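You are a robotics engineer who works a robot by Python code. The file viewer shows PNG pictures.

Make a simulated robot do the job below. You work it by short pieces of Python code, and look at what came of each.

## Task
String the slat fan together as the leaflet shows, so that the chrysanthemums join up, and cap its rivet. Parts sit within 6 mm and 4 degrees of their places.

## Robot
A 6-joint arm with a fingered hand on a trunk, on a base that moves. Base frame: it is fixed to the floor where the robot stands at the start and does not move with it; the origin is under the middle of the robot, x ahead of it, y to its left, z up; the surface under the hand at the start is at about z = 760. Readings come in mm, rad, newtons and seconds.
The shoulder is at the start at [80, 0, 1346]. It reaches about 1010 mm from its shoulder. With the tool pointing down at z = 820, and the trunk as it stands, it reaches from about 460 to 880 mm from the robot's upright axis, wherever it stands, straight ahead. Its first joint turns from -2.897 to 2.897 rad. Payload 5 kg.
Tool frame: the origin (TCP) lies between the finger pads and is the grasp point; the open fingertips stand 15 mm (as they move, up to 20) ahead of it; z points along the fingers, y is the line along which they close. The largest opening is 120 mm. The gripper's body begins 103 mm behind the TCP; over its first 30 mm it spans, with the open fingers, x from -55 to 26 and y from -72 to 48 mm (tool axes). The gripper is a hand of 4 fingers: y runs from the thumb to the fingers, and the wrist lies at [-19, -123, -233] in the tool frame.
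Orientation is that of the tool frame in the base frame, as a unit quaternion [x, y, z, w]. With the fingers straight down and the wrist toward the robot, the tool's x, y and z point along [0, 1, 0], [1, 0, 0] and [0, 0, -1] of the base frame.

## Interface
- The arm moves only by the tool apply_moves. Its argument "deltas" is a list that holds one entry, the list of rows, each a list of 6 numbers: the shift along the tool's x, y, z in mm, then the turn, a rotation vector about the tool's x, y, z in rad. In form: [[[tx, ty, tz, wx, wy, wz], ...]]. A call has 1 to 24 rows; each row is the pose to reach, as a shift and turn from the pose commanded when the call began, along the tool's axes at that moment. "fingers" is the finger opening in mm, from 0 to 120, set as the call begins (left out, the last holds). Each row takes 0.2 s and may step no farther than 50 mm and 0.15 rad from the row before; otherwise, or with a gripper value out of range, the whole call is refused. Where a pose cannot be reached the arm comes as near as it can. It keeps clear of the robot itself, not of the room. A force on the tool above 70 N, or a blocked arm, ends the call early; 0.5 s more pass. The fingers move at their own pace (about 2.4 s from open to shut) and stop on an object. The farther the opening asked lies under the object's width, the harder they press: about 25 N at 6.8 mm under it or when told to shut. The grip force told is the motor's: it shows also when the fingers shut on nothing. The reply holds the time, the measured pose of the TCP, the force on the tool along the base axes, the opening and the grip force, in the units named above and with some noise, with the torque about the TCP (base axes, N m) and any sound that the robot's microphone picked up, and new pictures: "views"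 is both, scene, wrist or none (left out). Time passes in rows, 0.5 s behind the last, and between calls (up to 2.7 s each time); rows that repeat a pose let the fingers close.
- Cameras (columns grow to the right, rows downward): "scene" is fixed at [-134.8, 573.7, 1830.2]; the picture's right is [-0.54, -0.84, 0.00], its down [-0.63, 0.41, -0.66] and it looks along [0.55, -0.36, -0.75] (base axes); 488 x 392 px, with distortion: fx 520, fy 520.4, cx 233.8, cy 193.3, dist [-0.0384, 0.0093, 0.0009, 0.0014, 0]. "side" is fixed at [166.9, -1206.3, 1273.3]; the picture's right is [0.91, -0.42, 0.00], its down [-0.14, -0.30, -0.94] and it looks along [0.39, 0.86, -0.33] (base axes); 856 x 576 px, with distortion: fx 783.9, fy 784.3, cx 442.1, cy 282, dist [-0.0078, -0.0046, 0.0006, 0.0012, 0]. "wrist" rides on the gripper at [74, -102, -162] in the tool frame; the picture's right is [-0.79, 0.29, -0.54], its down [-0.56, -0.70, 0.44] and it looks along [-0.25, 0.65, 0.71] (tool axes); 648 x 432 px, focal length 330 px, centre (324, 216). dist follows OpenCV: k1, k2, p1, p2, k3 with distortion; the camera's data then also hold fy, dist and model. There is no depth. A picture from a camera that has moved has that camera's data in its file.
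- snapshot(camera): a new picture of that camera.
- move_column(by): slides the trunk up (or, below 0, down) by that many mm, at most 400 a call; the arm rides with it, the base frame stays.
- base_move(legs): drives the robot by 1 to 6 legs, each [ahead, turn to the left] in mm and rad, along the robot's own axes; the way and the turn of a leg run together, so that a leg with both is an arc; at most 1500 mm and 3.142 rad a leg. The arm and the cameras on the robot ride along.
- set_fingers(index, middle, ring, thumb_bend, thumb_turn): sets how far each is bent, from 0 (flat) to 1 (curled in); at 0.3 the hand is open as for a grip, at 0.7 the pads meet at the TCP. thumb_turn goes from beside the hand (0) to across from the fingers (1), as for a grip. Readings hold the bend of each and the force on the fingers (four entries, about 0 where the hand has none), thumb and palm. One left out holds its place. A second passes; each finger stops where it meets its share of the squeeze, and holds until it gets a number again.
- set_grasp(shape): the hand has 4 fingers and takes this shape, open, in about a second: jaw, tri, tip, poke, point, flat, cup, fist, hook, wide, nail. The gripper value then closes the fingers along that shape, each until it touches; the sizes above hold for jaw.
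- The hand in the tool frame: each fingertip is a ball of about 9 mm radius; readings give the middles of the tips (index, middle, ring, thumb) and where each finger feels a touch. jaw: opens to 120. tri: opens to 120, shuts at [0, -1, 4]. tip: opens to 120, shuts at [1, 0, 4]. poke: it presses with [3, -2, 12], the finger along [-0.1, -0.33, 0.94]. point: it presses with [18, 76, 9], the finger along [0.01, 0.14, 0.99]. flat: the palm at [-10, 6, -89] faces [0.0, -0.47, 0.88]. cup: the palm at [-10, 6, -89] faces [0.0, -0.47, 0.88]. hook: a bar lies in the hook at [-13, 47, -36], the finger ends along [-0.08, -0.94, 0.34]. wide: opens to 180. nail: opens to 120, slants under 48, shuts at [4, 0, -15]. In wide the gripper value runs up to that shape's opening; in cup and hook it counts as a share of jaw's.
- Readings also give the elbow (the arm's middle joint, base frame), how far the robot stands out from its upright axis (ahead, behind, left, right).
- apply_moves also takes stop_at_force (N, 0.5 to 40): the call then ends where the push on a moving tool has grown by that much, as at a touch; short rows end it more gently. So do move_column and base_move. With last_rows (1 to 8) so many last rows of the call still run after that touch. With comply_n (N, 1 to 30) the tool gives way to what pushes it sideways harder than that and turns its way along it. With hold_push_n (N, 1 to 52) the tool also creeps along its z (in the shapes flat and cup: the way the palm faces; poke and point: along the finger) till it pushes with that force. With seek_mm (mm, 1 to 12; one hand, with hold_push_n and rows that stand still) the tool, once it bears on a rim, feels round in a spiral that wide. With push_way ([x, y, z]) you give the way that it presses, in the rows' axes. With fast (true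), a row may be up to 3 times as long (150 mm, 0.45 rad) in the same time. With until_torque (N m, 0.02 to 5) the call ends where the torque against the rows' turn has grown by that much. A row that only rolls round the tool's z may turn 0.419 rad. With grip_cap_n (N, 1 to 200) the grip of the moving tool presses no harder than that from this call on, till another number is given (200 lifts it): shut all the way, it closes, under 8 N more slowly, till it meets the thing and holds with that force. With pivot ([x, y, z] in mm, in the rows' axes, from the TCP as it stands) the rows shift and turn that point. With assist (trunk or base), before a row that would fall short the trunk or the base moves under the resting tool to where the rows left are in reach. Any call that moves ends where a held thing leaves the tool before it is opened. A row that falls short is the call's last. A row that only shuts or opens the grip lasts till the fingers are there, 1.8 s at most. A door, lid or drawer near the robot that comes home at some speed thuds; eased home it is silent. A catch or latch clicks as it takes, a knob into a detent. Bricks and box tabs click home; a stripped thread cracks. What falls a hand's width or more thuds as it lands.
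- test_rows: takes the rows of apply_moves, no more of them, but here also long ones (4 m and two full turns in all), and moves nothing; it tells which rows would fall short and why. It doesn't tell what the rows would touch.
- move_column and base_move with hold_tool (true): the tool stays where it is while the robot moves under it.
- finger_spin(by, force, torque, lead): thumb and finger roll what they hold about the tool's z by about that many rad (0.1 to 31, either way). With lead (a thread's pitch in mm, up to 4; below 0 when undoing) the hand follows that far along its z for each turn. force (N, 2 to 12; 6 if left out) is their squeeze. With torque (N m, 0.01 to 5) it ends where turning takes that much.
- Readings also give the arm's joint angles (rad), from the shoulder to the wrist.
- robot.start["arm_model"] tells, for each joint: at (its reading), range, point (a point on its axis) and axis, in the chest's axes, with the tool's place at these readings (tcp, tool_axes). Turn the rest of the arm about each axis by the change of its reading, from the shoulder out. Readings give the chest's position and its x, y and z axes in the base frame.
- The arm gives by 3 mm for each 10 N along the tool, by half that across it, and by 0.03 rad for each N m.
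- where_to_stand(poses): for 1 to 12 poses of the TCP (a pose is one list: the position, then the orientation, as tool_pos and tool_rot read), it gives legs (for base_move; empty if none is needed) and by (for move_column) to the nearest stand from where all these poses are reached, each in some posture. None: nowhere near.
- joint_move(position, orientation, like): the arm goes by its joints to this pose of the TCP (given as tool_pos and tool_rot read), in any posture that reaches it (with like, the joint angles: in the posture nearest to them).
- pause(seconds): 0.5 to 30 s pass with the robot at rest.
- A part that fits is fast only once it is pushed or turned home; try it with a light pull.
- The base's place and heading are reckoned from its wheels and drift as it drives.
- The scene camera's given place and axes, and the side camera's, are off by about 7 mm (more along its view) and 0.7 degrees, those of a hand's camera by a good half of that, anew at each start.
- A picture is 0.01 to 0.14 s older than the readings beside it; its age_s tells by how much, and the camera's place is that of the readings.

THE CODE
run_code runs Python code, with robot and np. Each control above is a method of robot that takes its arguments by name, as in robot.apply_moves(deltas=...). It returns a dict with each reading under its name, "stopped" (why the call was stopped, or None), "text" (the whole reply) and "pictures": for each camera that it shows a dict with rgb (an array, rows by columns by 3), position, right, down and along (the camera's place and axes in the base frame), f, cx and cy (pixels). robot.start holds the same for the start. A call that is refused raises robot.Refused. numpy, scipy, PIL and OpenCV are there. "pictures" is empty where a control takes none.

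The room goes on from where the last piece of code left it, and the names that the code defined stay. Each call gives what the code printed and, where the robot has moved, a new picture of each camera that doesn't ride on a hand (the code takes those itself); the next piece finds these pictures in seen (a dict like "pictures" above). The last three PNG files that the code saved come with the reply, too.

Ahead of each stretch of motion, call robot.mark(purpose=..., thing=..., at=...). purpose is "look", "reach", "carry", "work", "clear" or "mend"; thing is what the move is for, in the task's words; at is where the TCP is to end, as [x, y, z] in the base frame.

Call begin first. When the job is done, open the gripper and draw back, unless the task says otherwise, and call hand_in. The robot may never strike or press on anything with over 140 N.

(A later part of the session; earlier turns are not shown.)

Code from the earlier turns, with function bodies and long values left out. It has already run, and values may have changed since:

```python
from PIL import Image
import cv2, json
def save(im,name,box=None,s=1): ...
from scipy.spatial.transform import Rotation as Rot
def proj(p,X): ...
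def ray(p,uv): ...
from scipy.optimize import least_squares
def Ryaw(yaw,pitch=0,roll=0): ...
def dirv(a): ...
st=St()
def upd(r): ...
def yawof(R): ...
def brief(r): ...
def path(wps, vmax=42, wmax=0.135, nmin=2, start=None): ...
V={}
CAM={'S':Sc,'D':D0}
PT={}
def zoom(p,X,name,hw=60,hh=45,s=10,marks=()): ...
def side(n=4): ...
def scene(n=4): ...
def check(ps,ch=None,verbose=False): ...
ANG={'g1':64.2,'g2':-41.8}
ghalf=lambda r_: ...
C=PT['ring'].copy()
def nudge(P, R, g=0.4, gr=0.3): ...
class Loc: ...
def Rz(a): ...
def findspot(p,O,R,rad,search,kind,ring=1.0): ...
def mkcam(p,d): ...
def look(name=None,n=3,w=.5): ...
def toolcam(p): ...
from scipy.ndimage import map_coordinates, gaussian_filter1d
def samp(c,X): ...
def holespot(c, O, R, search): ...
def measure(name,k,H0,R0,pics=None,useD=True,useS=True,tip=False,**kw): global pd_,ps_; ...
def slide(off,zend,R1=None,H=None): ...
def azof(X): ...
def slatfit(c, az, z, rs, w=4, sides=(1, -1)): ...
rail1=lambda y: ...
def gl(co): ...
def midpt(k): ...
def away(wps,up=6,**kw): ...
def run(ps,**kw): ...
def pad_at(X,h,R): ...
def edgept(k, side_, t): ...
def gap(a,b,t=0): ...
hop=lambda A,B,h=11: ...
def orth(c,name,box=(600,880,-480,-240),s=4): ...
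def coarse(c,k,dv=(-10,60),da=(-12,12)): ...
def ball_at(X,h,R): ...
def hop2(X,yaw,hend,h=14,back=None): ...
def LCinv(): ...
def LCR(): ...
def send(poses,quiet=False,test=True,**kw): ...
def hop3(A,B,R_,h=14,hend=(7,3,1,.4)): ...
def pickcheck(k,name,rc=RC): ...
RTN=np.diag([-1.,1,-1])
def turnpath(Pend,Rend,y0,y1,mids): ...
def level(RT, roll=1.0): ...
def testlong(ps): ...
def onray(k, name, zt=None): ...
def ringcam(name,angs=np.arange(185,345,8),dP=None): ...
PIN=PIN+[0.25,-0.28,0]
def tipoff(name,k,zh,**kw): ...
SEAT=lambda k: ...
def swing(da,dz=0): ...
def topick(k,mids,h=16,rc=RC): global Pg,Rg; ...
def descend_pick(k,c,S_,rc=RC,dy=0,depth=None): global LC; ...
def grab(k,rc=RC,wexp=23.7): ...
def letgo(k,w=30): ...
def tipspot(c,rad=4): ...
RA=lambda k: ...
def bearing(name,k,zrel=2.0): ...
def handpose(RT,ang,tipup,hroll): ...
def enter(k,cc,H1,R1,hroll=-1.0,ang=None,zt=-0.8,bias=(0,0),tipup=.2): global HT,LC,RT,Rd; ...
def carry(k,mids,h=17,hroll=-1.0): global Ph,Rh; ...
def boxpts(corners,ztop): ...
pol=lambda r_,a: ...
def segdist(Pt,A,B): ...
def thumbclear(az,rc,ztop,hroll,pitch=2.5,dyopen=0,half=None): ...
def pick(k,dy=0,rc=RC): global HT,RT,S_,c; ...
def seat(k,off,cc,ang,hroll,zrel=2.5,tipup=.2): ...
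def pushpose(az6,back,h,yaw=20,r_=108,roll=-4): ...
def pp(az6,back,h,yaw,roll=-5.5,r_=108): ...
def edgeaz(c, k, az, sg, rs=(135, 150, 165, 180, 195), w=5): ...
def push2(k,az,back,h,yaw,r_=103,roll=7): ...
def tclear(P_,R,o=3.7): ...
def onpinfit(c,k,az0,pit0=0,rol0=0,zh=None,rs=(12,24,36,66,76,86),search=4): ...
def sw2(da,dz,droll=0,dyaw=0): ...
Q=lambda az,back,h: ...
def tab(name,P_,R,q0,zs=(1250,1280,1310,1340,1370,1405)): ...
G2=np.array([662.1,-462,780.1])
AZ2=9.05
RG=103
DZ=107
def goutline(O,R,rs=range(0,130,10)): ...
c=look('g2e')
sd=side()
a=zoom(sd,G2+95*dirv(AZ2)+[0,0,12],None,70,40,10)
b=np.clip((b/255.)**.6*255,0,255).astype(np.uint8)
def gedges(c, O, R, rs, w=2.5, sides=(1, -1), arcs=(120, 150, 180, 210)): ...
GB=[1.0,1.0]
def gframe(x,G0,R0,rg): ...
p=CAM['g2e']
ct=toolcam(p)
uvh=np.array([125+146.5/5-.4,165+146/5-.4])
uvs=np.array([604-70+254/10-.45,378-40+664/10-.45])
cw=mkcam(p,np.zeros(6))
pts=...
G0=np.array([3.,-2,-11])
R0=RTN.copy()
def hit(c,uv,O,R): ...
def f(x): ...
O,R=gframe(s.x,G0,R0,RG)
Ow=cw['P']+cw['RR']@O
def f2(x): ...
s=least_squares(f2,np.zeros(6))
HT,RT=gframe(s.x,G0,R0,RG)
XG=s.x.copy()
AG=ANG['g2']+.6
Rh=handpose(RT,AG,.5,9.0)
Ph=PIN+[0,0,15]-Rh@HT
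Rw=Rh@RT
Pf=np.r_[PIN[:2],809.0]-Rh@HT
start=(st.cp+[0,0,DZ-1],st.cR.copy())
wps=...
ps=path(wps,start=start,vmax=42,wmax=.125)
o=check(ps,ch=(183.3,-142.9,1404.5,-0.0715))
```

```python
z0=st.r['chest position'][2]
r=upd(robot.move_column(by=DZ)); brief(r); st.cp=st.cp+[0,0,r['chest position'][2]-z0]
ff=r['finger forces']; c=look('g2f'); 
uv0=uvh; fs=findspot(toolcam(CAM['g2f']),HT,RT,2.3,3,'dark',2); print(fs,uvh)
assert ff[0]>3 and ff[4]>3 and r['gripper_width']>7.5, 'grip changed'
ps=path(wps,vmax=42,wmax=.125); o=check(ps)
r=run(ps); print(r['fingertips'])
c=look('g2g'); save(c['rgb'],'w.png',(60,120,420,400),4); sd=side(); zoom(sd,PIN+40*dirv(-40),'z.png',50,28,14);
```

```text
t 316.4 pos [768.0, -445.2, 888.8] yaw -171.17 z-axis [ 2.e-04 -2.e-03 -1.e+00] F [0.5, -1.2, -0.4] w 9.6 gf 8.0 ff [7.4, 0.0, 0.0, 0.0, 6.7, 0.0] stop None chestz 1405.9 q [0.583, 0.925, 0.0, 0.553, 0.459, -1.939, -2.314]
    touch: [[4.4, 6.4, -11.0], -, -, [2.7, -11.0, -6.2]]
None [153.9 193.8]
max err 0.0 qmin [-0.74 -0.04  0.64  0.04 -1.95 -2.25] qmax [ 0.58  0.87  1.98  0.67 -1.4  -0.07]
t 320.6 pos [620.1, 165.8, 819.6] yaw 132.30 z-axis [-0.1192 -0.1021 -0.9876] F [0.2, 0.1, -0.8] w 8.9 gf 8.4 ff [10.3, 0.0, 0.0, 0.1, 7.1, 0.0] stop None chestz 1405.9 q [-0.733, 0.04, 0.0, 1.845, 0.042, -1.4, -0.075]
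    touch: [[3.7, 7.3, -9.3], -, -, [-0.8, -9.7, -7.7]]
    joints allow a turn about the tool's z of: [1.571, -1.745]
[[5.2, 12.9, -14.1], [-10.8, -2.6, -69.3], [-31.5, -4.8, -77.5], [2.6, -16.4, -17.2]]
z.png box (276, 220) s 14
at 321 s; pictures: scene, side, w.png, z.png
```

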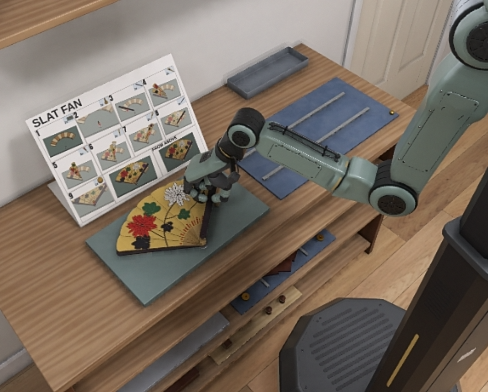

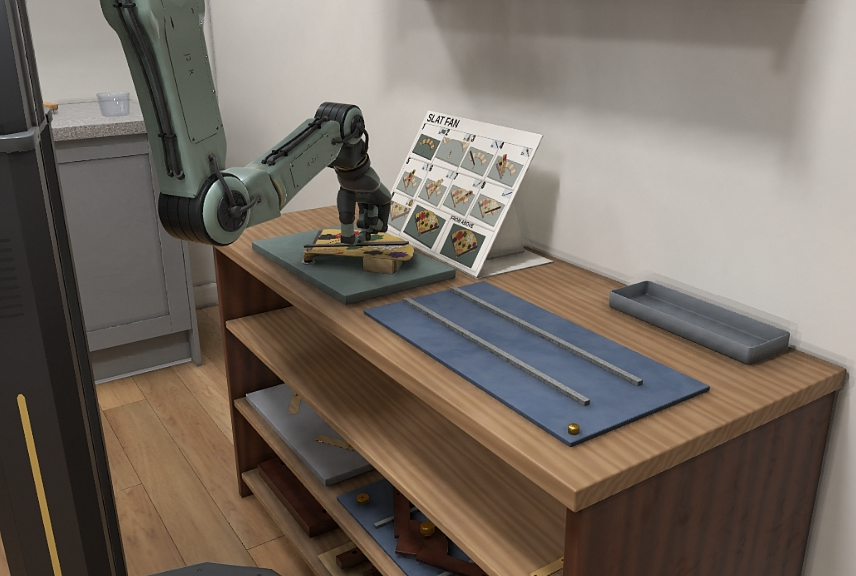

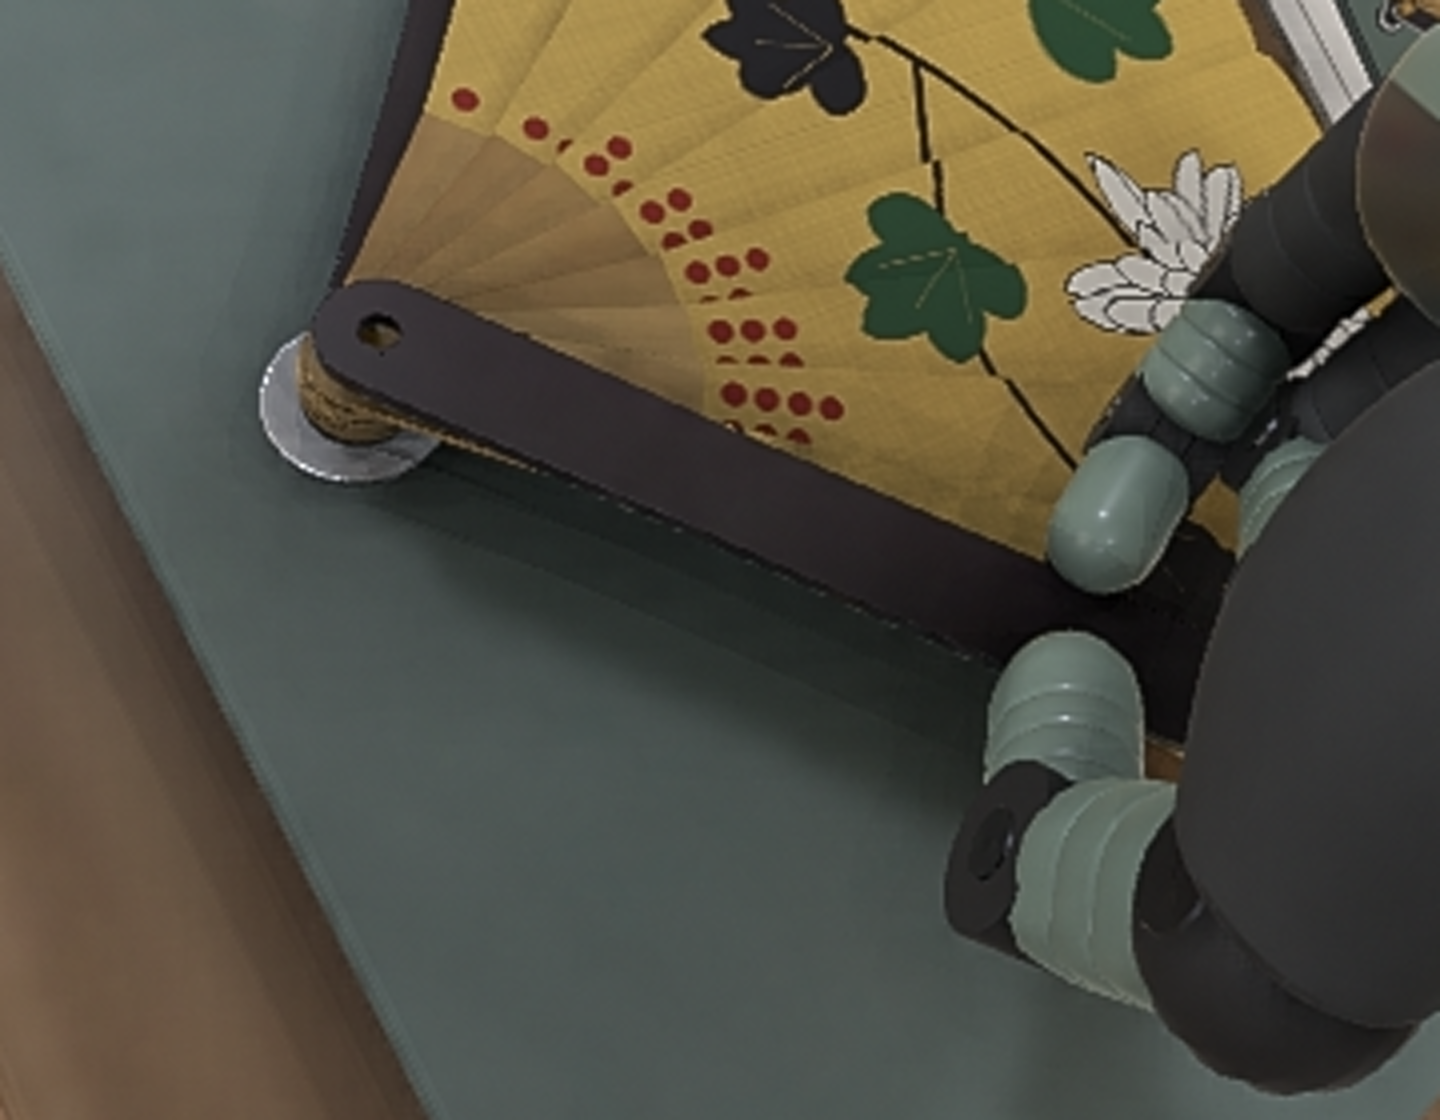

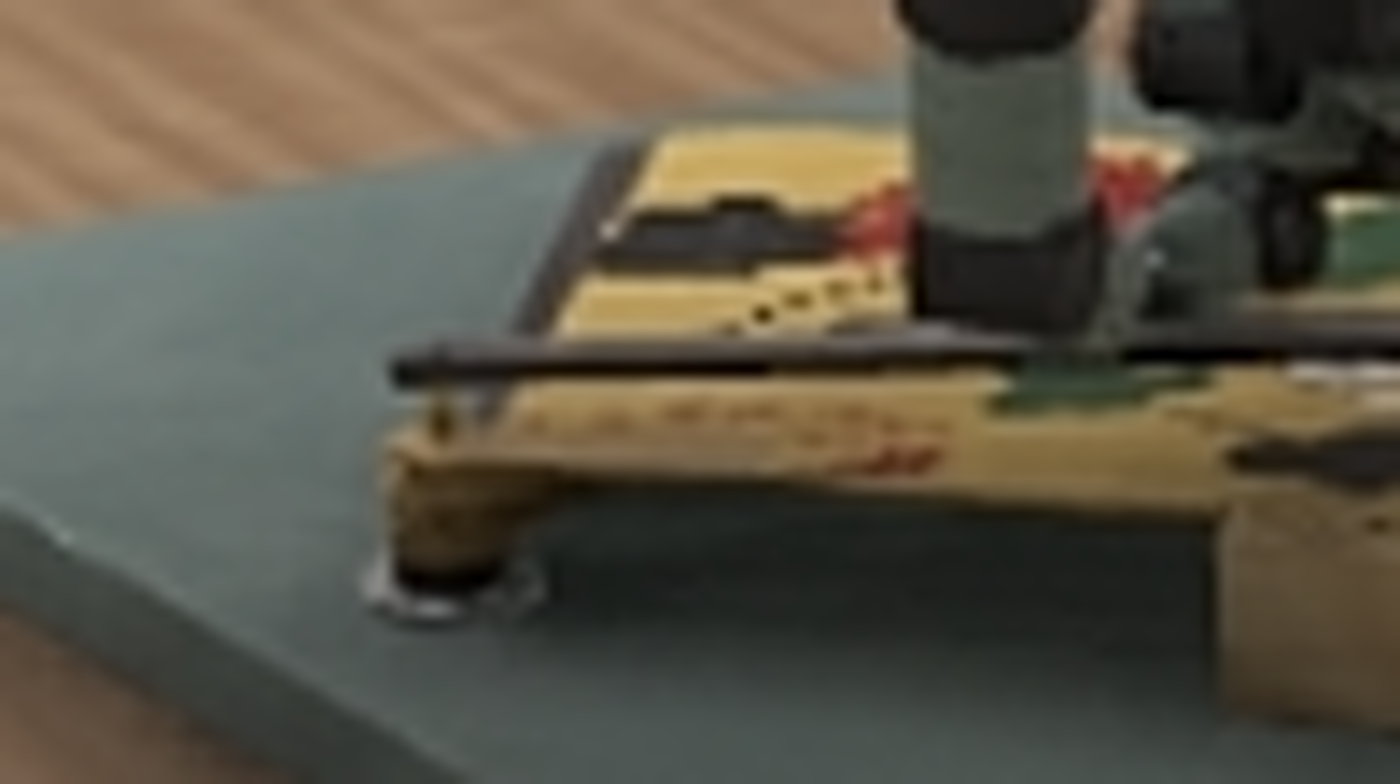

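```python
c=look('g2h'); cc=ringcam('g2h',ANG['g2']+np.arange(190,310,6)); print(cc['P']-st.cp)
sd=side(8); sc=scene(8)
a=zoom(cc,PIN,None,24,24,16,marks=[PIN,PIN-[0,0,11.2],C]); b=zoom(sd,PIN,None,16,16,24,marks=[PIN,PIN-[0,0,11.2],C,PIN+[0,0,5]]); d=zoom(sc,PIN,None,12,12,32,marks=[PIN,C])
Image.fromarray(np.hstack([a,b,d])).save('z.png'); print(np.round(proj(cc,PIN),2),np.round(proj(sd,PIN),2))
print(np.abs(V['g2h']['rgb'].astype(float)-V['g2g']['rgb'])[170:300,130:350].mean())
```

```text
[-0.51060507 -1.35533503  0.26198832]
[152.85 201.74] [306.98 246.23]
3.1986013986013986
at 321 s; pictures: none, as the robot has not moved
```

View z.png

```text
The path z.png is not an absolute path, it should start with `/`. Maybe you meant /z.png?
```

```python
import os; print(os.getcwd(), a.shape,b.shape,d.shape)
Image.fromarray(np.hstack([a,b,d])).save('z2.png')
c=look('g2i'); print(np.abs(V['g2h']['rgb'].astype(float)-V['g2i']['rgb'])[170:300,130:350].mean()); save(c['rgb'],'w.png',(60,120,420,400),4)
```

```text
/workdir/runs/start0 (768, 768, 3) (768, 768, 3) (768, 768, 3)
1.0867482517482518
at 321 s; pictures: w.png
```

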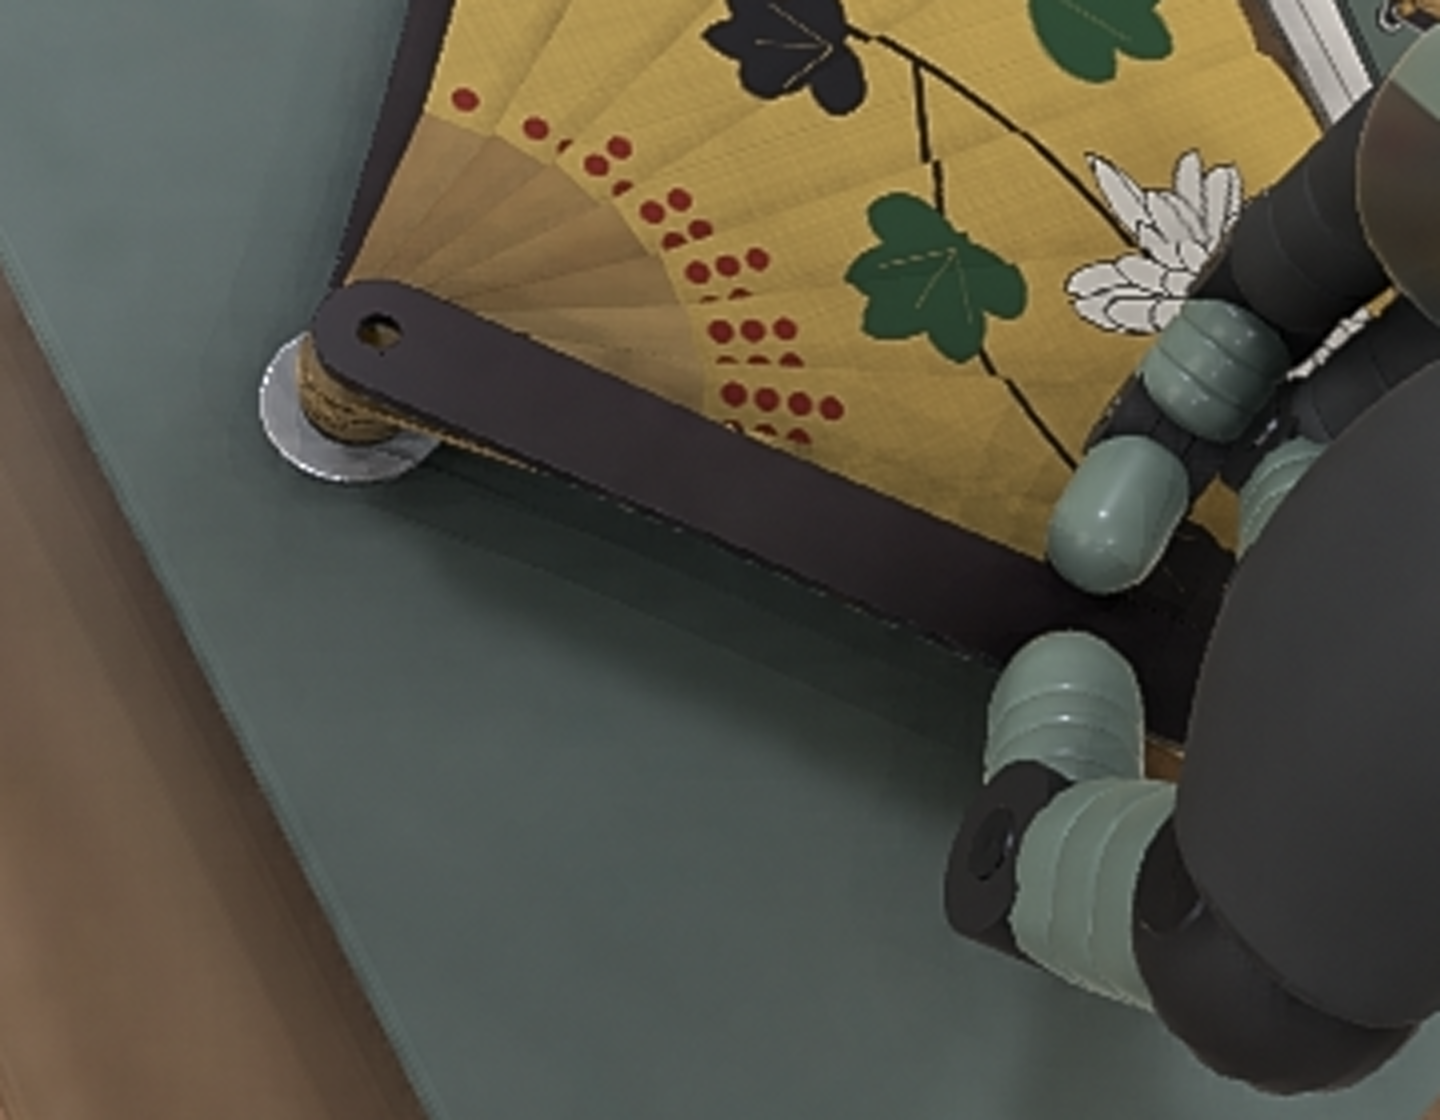

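View /workdir/runs/start0/z2.png

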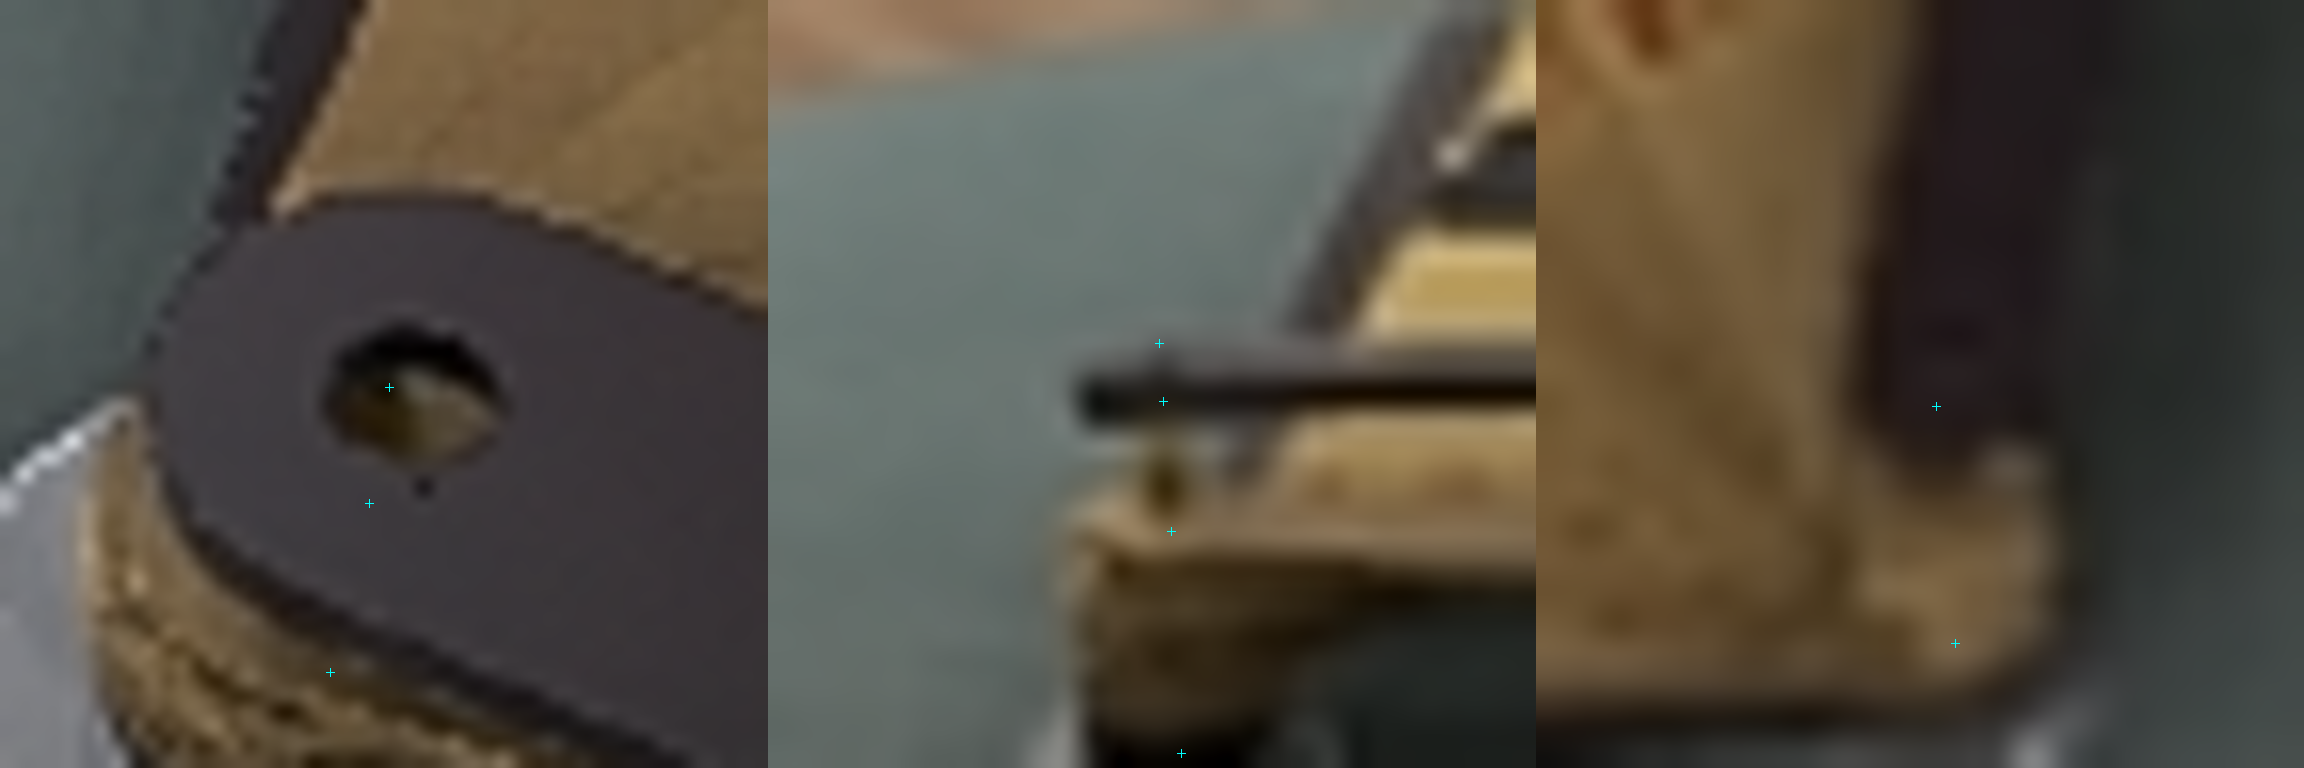

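```python
def unzoom(c,X,hw,s,u,v,dx=0): 
    o=np.round(proj(c,X)).astype(int)-hw; return o+(np.array([u-dx,v])+.5)/s-.5
uw=unzoom(cc,PIN,24,16,413,395); us=unzoom(sd,PIN,16,24,1163,360,768); uc=unzoom(sc,PIN,12,32,1945,333,1536)
def tri3(obs,X0=None):
    s=least_squares(lambda X:np.concatenate([(proj(c,X)-uv)/w for c,uv,w in obs]),PIN.copy() if X0 is None else X0); return s.x,s.fun.round(1)
for ob in ([(cc,uw,.3),(sd,us,.4)],[(cc,uw,.3),(sc,uc,.5)],[(cc,uw,.3),(sd,us,.4),(sc,uc,.5)]):
    X,res=tri3(ob); d=X-PIN; print(d.round(2),'radial %.2f left %.2f'%(d@dirv(-41),d@dirv(49)),res)
def gfit(name,cc,uvh,extra,x0,rs=(20,35,50,65,80,92),show='w2.png'):
    ct=toolcam(CAM[name]); x=x0.copy()
    for it in range(3):
        O,R=gframe(x,G0,R0,RG); E=[]
        if it>0:
            t=np.arange(-2.5,2.5,.1)
            for r_ in rs:
                X=np.array([[O+R@[r_+d,ghalf(r_)+u,0] for u in t] for d in (-2,-1,0,1,2)]); s_=samp(ct,X).mean(0); g=gaussian_filter1d(s_[:,0],4,order=1); i=np.argmax(g)
                if 3<i<len(t)-4 and g[i]>1: E.append(proj(ct,O+R@[r_,ghalf(r_)+t[i],0]))
        def f(x):
            O,R=gframe(x,G0,R0,RG); res=[(x[:3]-x0[:3])/[1.5,1,.8],(x[3:]-x0[3:])/[3,10,10],(proj(ct,O)-uvh)/.3]
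            for c_,uv,w in extra: res.append((proj(c_,cc['P']+cc['RR']@O)-uv)/w)
            for uv in E: q=hit(ct,uv,O,R); res.append([(q[1]-ghalf(q[0])-.15)/.4])
            return np.concatenate(res)
        s=least_squares(f,x,loss='soft_l1'); x=s.x
    O,R=gframe(x,G0,R0,RG); Ow=cc['P']+cc['RR']@O; Rw=cc['RR']@R
    print('gfit',x.round(2),'cost %.1f'%s.cost,len(E),'hole in tool',O.round(1),'hole-PIN',(Ow-PIN).round(2),'az %.2f tipup %.1f leftup %.1f'%(yawof(Rw),np.degrees(Rw[2,0]),np.degrees(Rw[2,1])))
    if show: zoom(cc,Ow+55*Rw[:,0],show,140,90,5,marks=goutline(Ow,Rw))
    return x,O,R
x0=XG.copy(); x0[2]+=.8; x0[3]=8
xg,H1,R1=gfit('g2h',cc,uw,[(sd,us,.4),(sc,uc,.7)],x0)
Ow=cc['P']+cc['RR']@H1; Rw=cc['RR']@R1; zoom(sd,PIN+100*dirv(-41),'z.png',60,24,14,marks=goutline(Ow,Rw,range(0,211,30)));
```

```text
[ 0.04 -1.92  4.1 ] radial 1.29 left -1.42 [-0.1 -0.   0.4 -0. ]
[-0.24 -2.71  6.28] radial 1.60 left -2.21 [ 0.1 -0.1  1.2  0.6]
[-0.01 -2.12  4.63] radial 1.38 left -1.61 [ 0.1 -0.   0.4 -0.6  0.8  1.5]
gfit [-0.43 -1.23 -0.14  6.27 -8.13  4.85] cost 2.0 6 hole in tool [105.  -11.9   3.7] hole-PIN [ 0.   -2.03  4.27] az -41.60 tipup 7.0 leftup -2.8
w2.png box (111, 155) s 5
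z.png box (294, 226) s 14
at 321 s; pictures: w2.png, z.png
```

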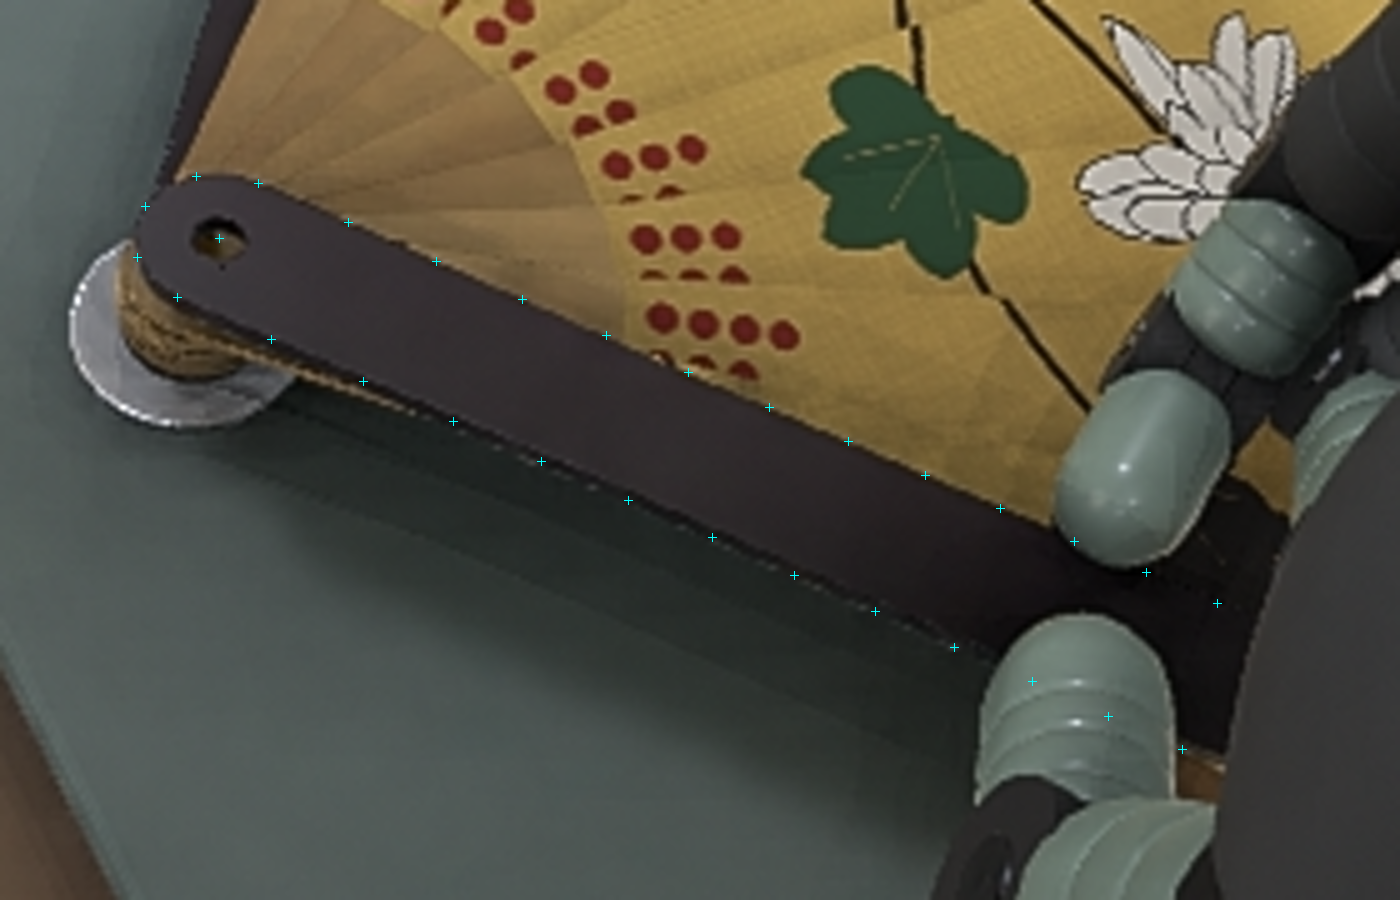

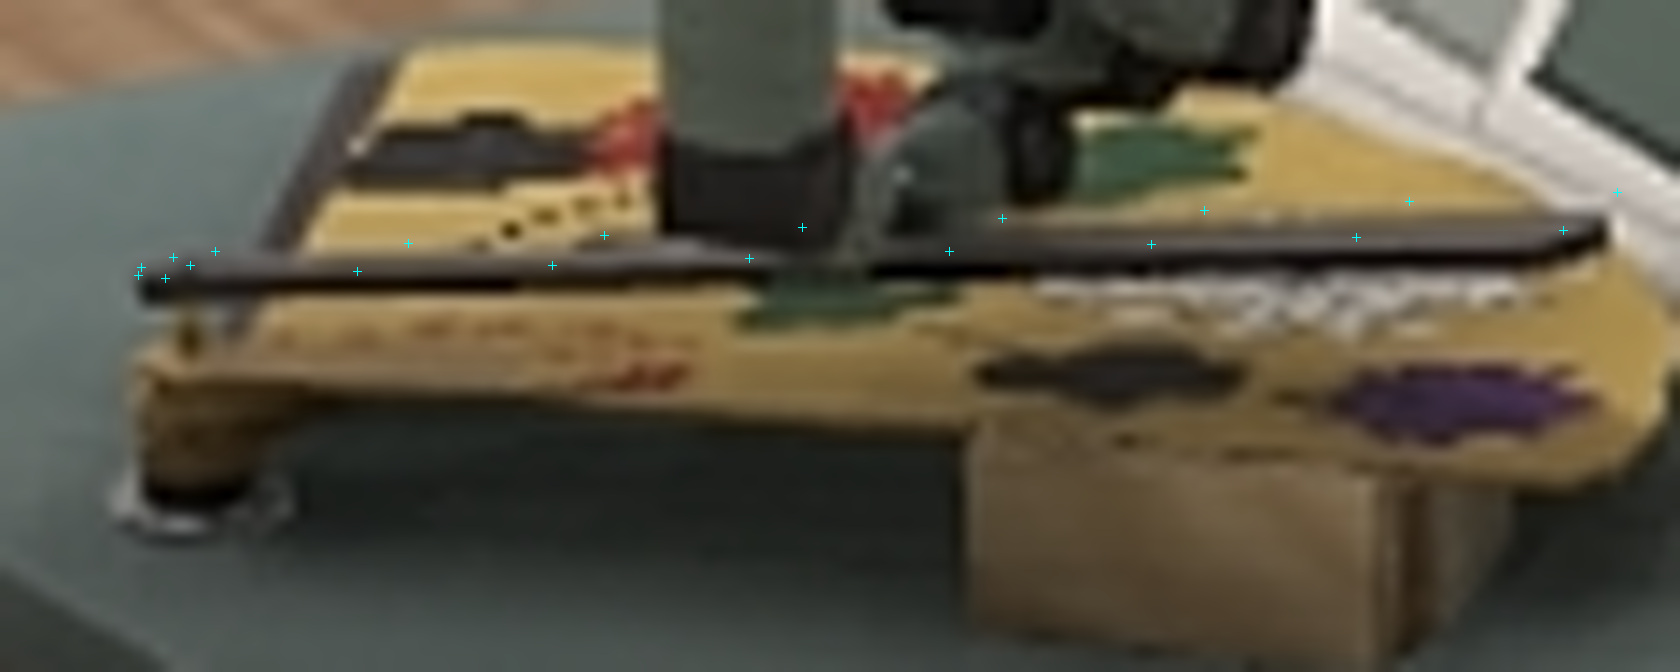

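```python
x1=xg.copy(); HT=H1.copy(); RT=R1@Rot.from_euler('y',.8,degrees=True).as_matrix()
nudge(cc['P'],cc['RR'],.7,.5); LC=Loc(cc['P'],cc['RR']); Rw=cc['RR']@RT; print(np.degrees(Rw[2,:2]),yawof(Rw))
b=-.35*dirv(-41)[:2]
def gpose(z,tipup,hroll,ang=AG,b=b):
    R=handpose(RT,ang,tipup,hroll); return LC(np.r_[PIN[:2]+b,PIN[2]+z]-R@HT,R)
ps=[gpose(4.5,5.6,8.7),gpose(4.2,4.4,8.2),gpose(2.6,3.4,7.7),gpose(.8,2.8,7.5),gpose(-.3,2.6,7.5)]
print([(q[0]-st.cp).round(1).tolist() for q in ps])
r=send(ps)
c=look('g2j'); cc=ringcam('g2j',ANG['g2']+np.arange(190,310,6)); print(cc['P']-st.cp)
sd=side(8)
a=zoom(cc,PIN,None,24,24,16,marks=[PIN]); b_=zoom(sd,PIN,None,16,16,24,marks=[PIN,PIN-[0,0,11.2],C])
Image.fromarray(np.hstack([a,b_])).save('z.png')
```

```text
[ 6.16208301 -2.76017342] -41.634856840355276
[[0.3, 2.9, -0.8], [0.4, 3.0, -3.3], [0.4, 3.1, -6.8], [0.4, 3.2, -9.7], [0.4, 3.2, -11.1]]
t 322.0 pos [620.0, 168.7, 807.3] yaw 132.82 z-axis [-0.1429 -0.0337 -0.9892] F [0.0, 0.8, 0.1] w 8.9 gf 7.9 ff [10.1, 0.0, 0.0, 0.0, 7.0, 0.0] stop None chestz 1405.9 q [-0.693, 0.024, 0.0, 1.813, 0.129, -1.333, -0.106]
    touch: [[3.3, 7.6, -8.3], -, -, [-0.9, -9.1, -6.9]]
    joints allow a turn about the tool's z of: [1.745, -1.92]
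[-0.93066563 -0.4609936  -1.18728554]
at 322 s; pictures: scene, side, z.png
```

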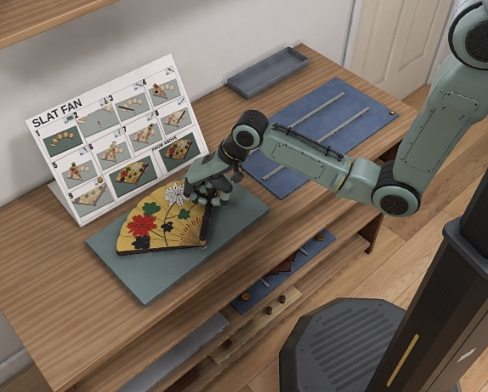

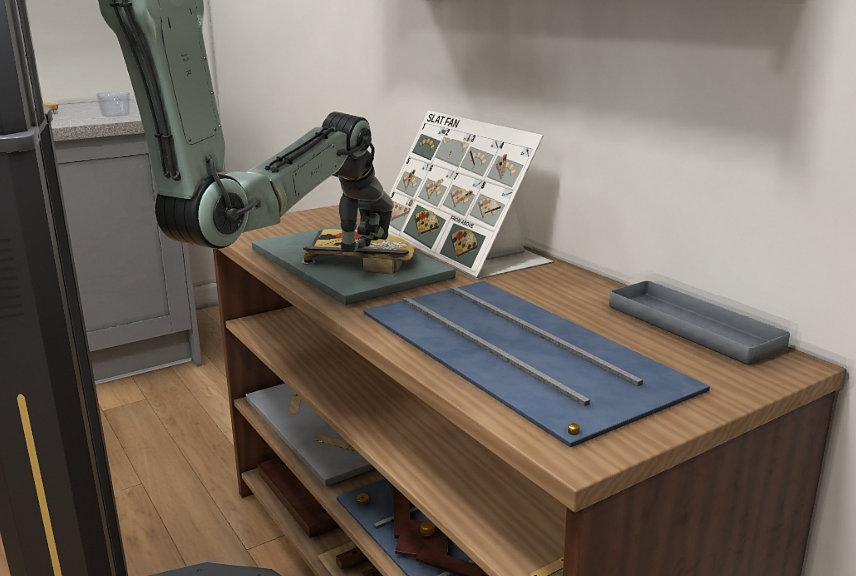

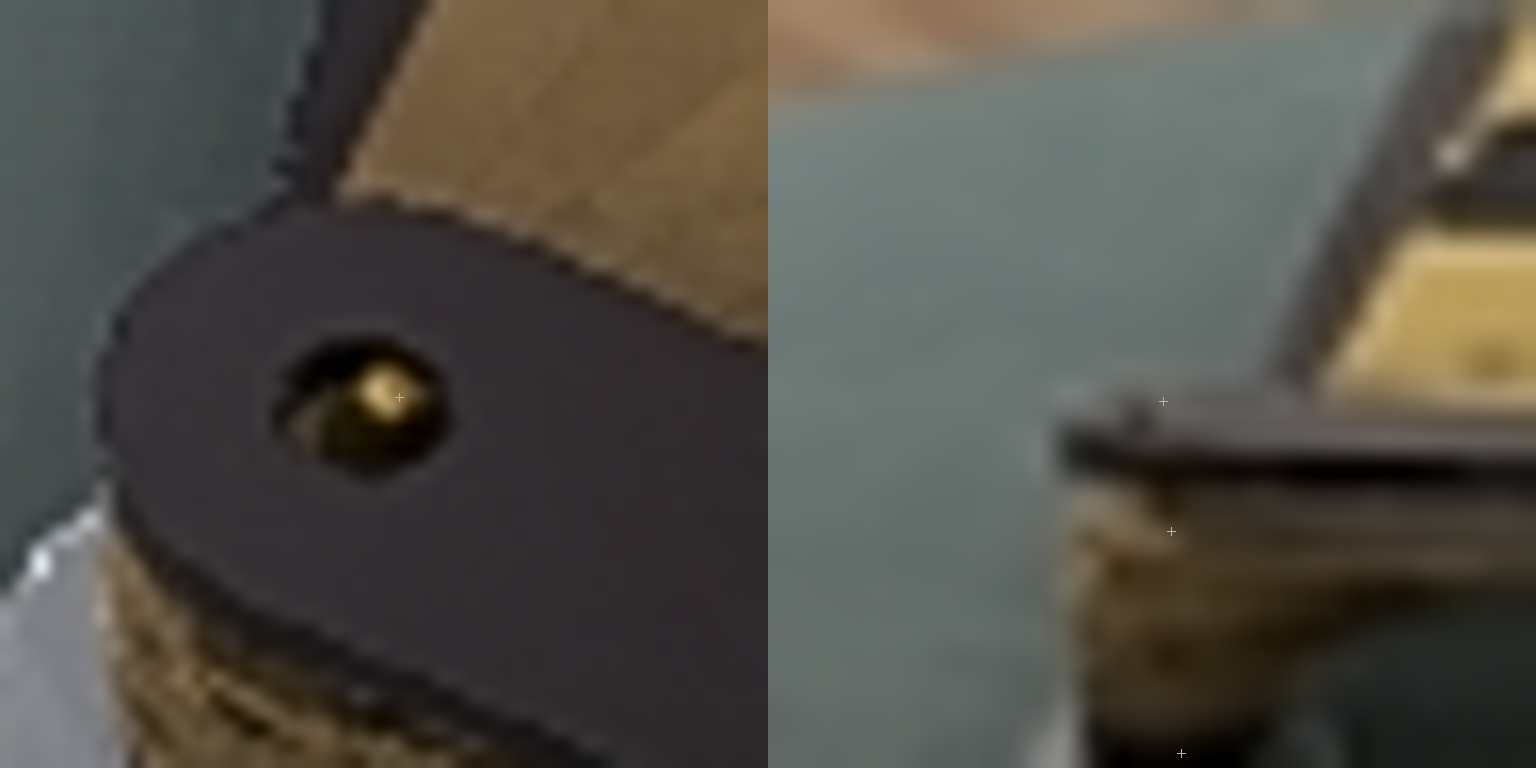

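```python
uw=unzoom(cc,PIN,24,16,362,405); us=unzoom(sd,PIN,16,24,1140,416,768)
x0=xg.copy(); x0[2]=1.3
xg,H1,R1=gfit('g2j',cc,uw,[(sd,us,.4)],x0)
Ow=cc['P']+cc['RR']@H1; Rw=cc['RR']@R1; zoom(sd,PIN+100*dirv(-41),'z.png',60,24,14,marks=goutline(Ow,Rw,range(0,211,30)))
print({k:(PT[k].round(1).tolist()) for k in PT if k[:2] in ('si','so') and k[2:] in('9','10','11')})
```

```text
gfit [-0.71 -1.82  1.08  4.68 -8.71  4.52] cost 1.2 6 hole in tool [105.2 -11.8   3.5] hole-PIN [-1.02  0.42 -1.23] az -41.53 tipup 3.9 leftup -2.4
w2.png box (111, 155) s 5
z.png box (294, 226) s 14
{'si10': [626.4, 146.1, 808.6], 'si11': [621.0, 140.2, 808.6], 'si9': [633.1, 151.9, 802.6], 'so11': [665.2, 99.4, 808.6], 'so9': [678.8, 112.3, 802.6]}
at 322 s; pictures: w2.png, z.png
```

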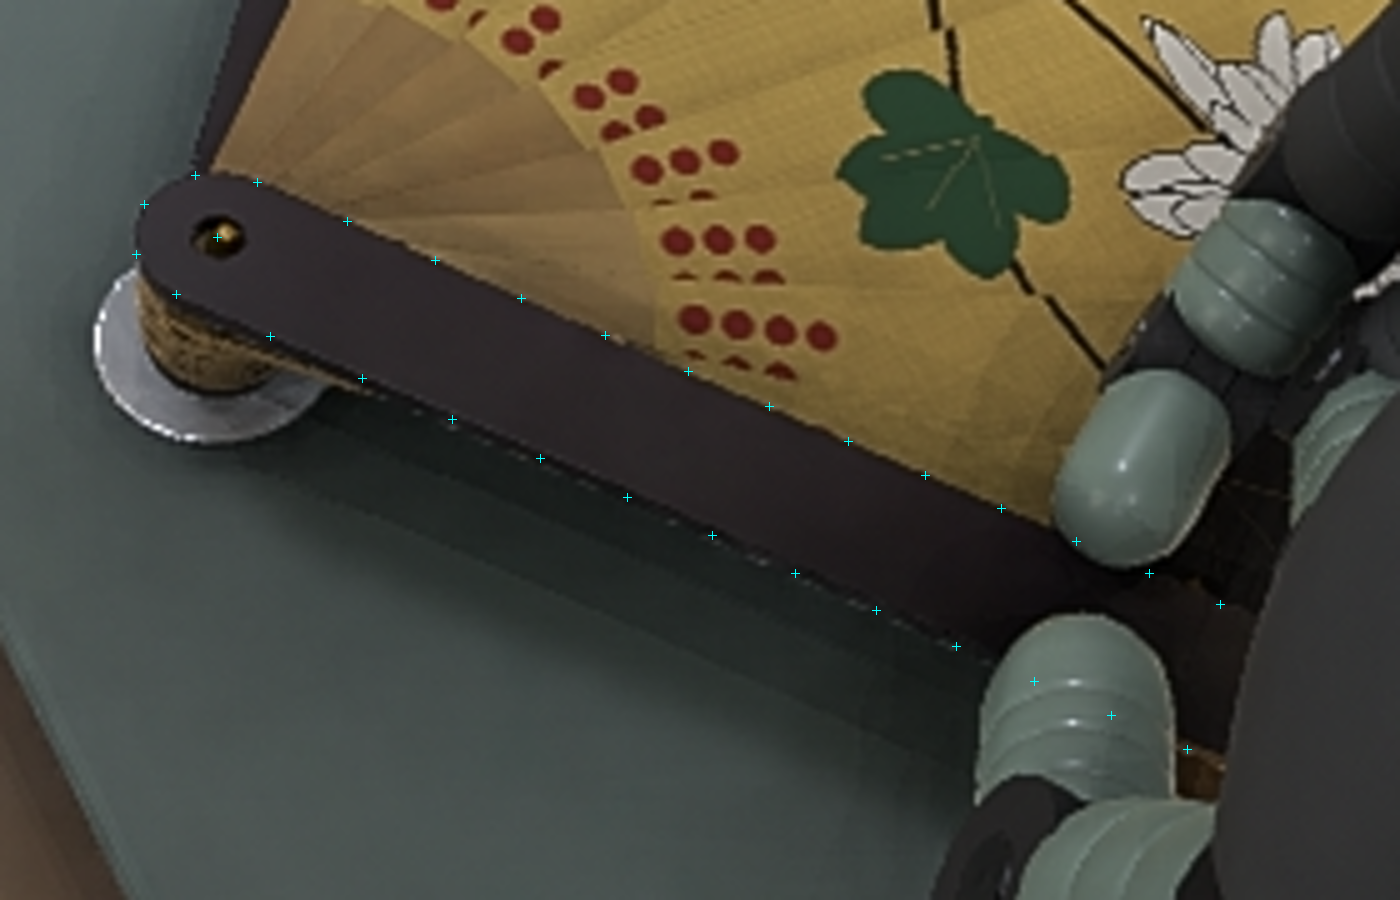

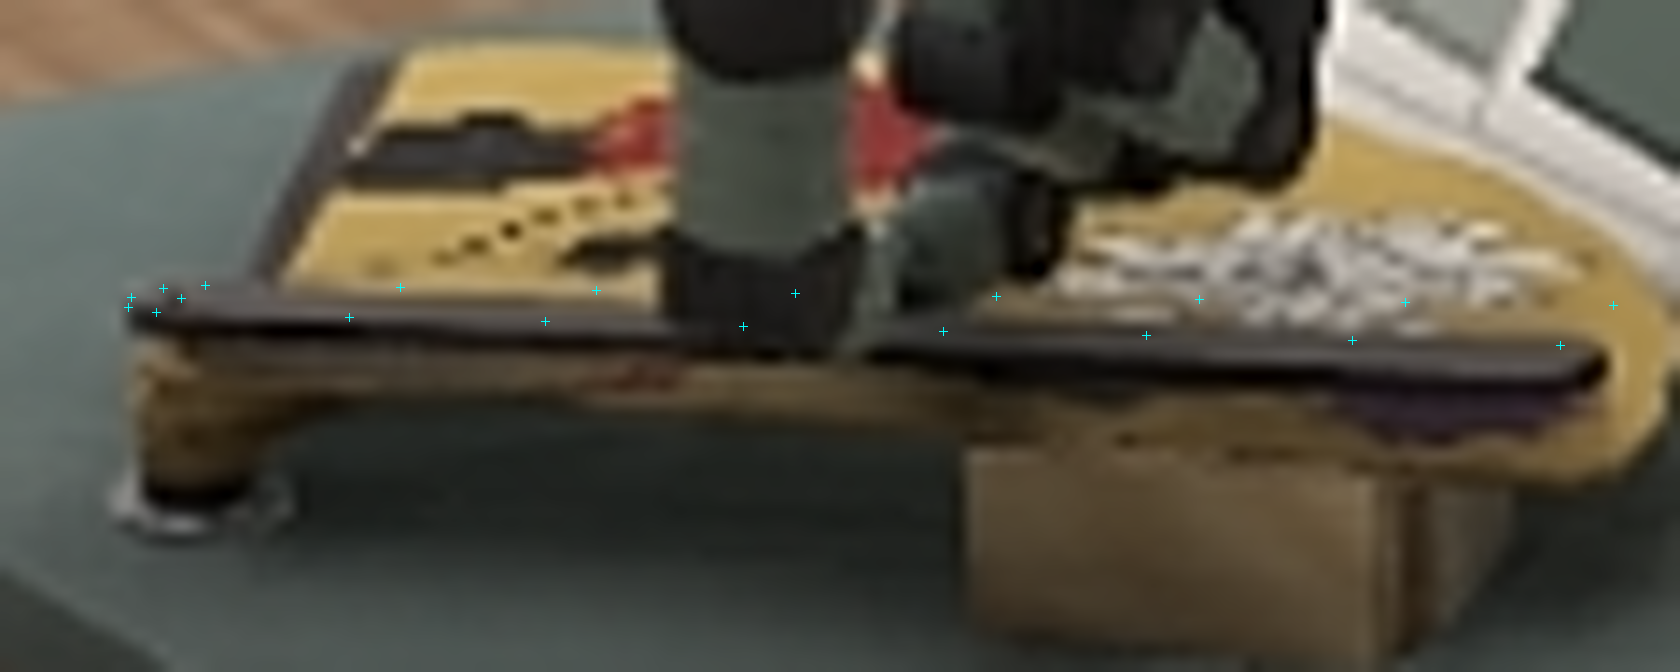

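```python
ct=toolcam(CAM['g2j']); O,R=H1,R1; E=[]; t=np.arange(-2.5,2.5,.1)
for r_ in (20,35,50,65,80,92):
    X=np.array([[O+R@[r_+d,ghalf(r_)+u,0] for u in t] for d in (-2,-1,0,1,2)]); g=gaussian_filter1d(samp(ct,X).mean(0)[:,0],4,order=1); E.append(proj(ct,O+R@[r_,ghalf(r_)+t[np.argmax(g)],0]))
SE=[(-1,0,(545,328)),(-1,0,(1146,352)),(-1,0,(1352,361)),(1,0,(596,300)),(1,0,(1199,326)),(1,0,(1405,335)),(-1,-3.3,(545,347)),(-1,-3.3,(1352,385))]
def f(x):
    O,R=gframe(x,G0,R0,RG); Ow=cc['P']+cc['RR']@O; Rw=cc['RR']@R
    res=[(x[:3]-[-.5,-.8,1.5])/[1.5,1.2,1.5],(x[3:]-[5,-8,5])/[3,10,10],(proj(ct,O)-uw)/.3,(proj(sd,Ow)-us)/.4]
    for uv in E: q=hit(ct,uv,O,R); res.append([(q[1]-ghalf(q[0])-.15)/.4])
    for sg,dz_,(u,v) in SE:
        uv=np.array([294,226])+(np.array([u,v])+.5)/14-.5; L=proj(sd,np.array([Ow+Rw@[r_,sg*ghalf(r_),dz_] for r_ in (0,100,200)])); res.append([(np.interp(uv[0],L[:,0],L[:,1])-uv[1])/.4])
    return np.concatenate(res)
s=least_squares(f,xg); xg=s.x; H1,R1=gframe(xg,G0,R0,RG); Ow=cc['P']+cc['RR']@H1; Rw=cc['RR']@R1
print(xg.round(2),s.fun.round(1),'hole-PIN',(Ow-PIN).round(2),'az %.2f tipup %.1f leftup %.1f'%(yawof(Rw),np.degrees(Rw[2,0]),np.degrees(Rw[2,1])),'grip z',(Ow+RG*Rw[:,0])[2],'TCP',cc['P'])
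```

```text
[-0.47 -0.25 -1.08  1.98 -7.32  5.46] [ 0.   0.5 -1.7 -1.   0.1  0.  -0.2 -0.   1.1 -0.4  0.2 -0.1 -0.4  0.1
  0.1  0.3 -0.5  0.2  0.2 -0.  -0.6 -0.8  0.3  0.2] hole-PIN [-1.05  0.31 -0.9 ] az -40.77 tipup 2.4 leftup -5.0 grip z 817.248422339963 TCP [619.50962883 168.58669326 806.89565108]
at 322 s; pictures: none, as the robot has not moved
```

```python
HT=H1.copy(); RT=R1.copy(); nudge(cc['P'],cc['RR'],.6,.4); LC=Loc(cc['P'],cc['RR'])
b=np.array([-.45,.15])
ps=[gpose(z,tu,hr,an,b) for z,tu,hr,an in ((-1.6,2.2,7,-40.8),(-3.2,1.8,5.8,-40.85),(-5.0,1.3,4.4,-40.9),(-6.2,1.0,3.7,-40.95),(-6.6,.9,3.5,-40.95))]
print([(q[0]-st.cp).round(1).tolist() for q in ps],tclear(*ps[-1],0))
r=send(ps)
robot.mark(purpose='clear',thing='second guard',at=(st.cp+[0,0,28]).tolist())
r=send([(st.cp,st.cR)],fingers=22); print(r['fingertips'])
c=look('g2k'); cc=ringcam('g2k',ANG['g2']+np.arange(190,310,6)); print(cc['P']-st.cp)
Ow=np.r_[PIN[:2],805.9]; zoom(cc,Ow+55*dirv(-41),'w.png',140,90,5,marks=goutline(Ow,Rz(-41)))
sd=side(8); zoom(sd,PIN+100*dirv(-41),'z.png',60,24,14,marks=goutline(Ow,Rz(-41),range(0,211,30)));
```

```text
[[0.6, -0.1, -1.1], [0.6, 0.0, -3.5], [0.7, 0.2, -6.2], [0.7, 0.2, -7.9], [0.7, 0.3, -8.5]] {'stop': 13.7, 's9': 18.1, 's8': 22.7}
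t 323.5 pos [621.0, 168.7, 798.5] yaw 133.40 z-axis [-0.1198  0.0296 -0.9924] F [-0.3, 0.4, -0.3] w 5.3 gf 8.3 ff [3.2, 0.0, 0.1, 0.1, 1.2, 0.0] stop None chestz 1405.9 q [-0.667, -0.01, 0.0, 1.806, 0.185, -1.237, -0.14]
    touch: [[4.9, 5.6, -8.7], -, -, [9.2, -3.0, -12.4]]
    joints allow a turn about the tool's z of: [1.92, -2.094]
t 324.8 pos [621.5, 168.6, 798.8] yaw 133.19 z-axis [-0.1207  0.0324 -0.9922] F [1.0, 1.1, -0.1] w 23.2 gf 0.0 ff [0.4, 0.0, 0.0, 0.1, 0.1, 0.1] stop None chestz 1405.9 q [-0.667, -0.01, 0.0, 1.806, 0.185, -1.237, -0.138]
    mean force: [-0.29, 0.17, 0.36]
    touch: [[3.0, 21.3, -8.4], -, -, -]
    joints allow a turn about the tool's z of: [1.92, -2.094]
[[4.3, 22.0, -14.3], [-11.9, -5.7, -56.0], [-33.0, -7.8, -66.0], [2.6, -21.2, -16.3]]
[ 0.20554628  0.51432082 -0.14506839]
w.png box (110, 158) s 5
z.png box (294, 226) s 14
at 326 s; pictures: scene, side, w.png, z.png
```

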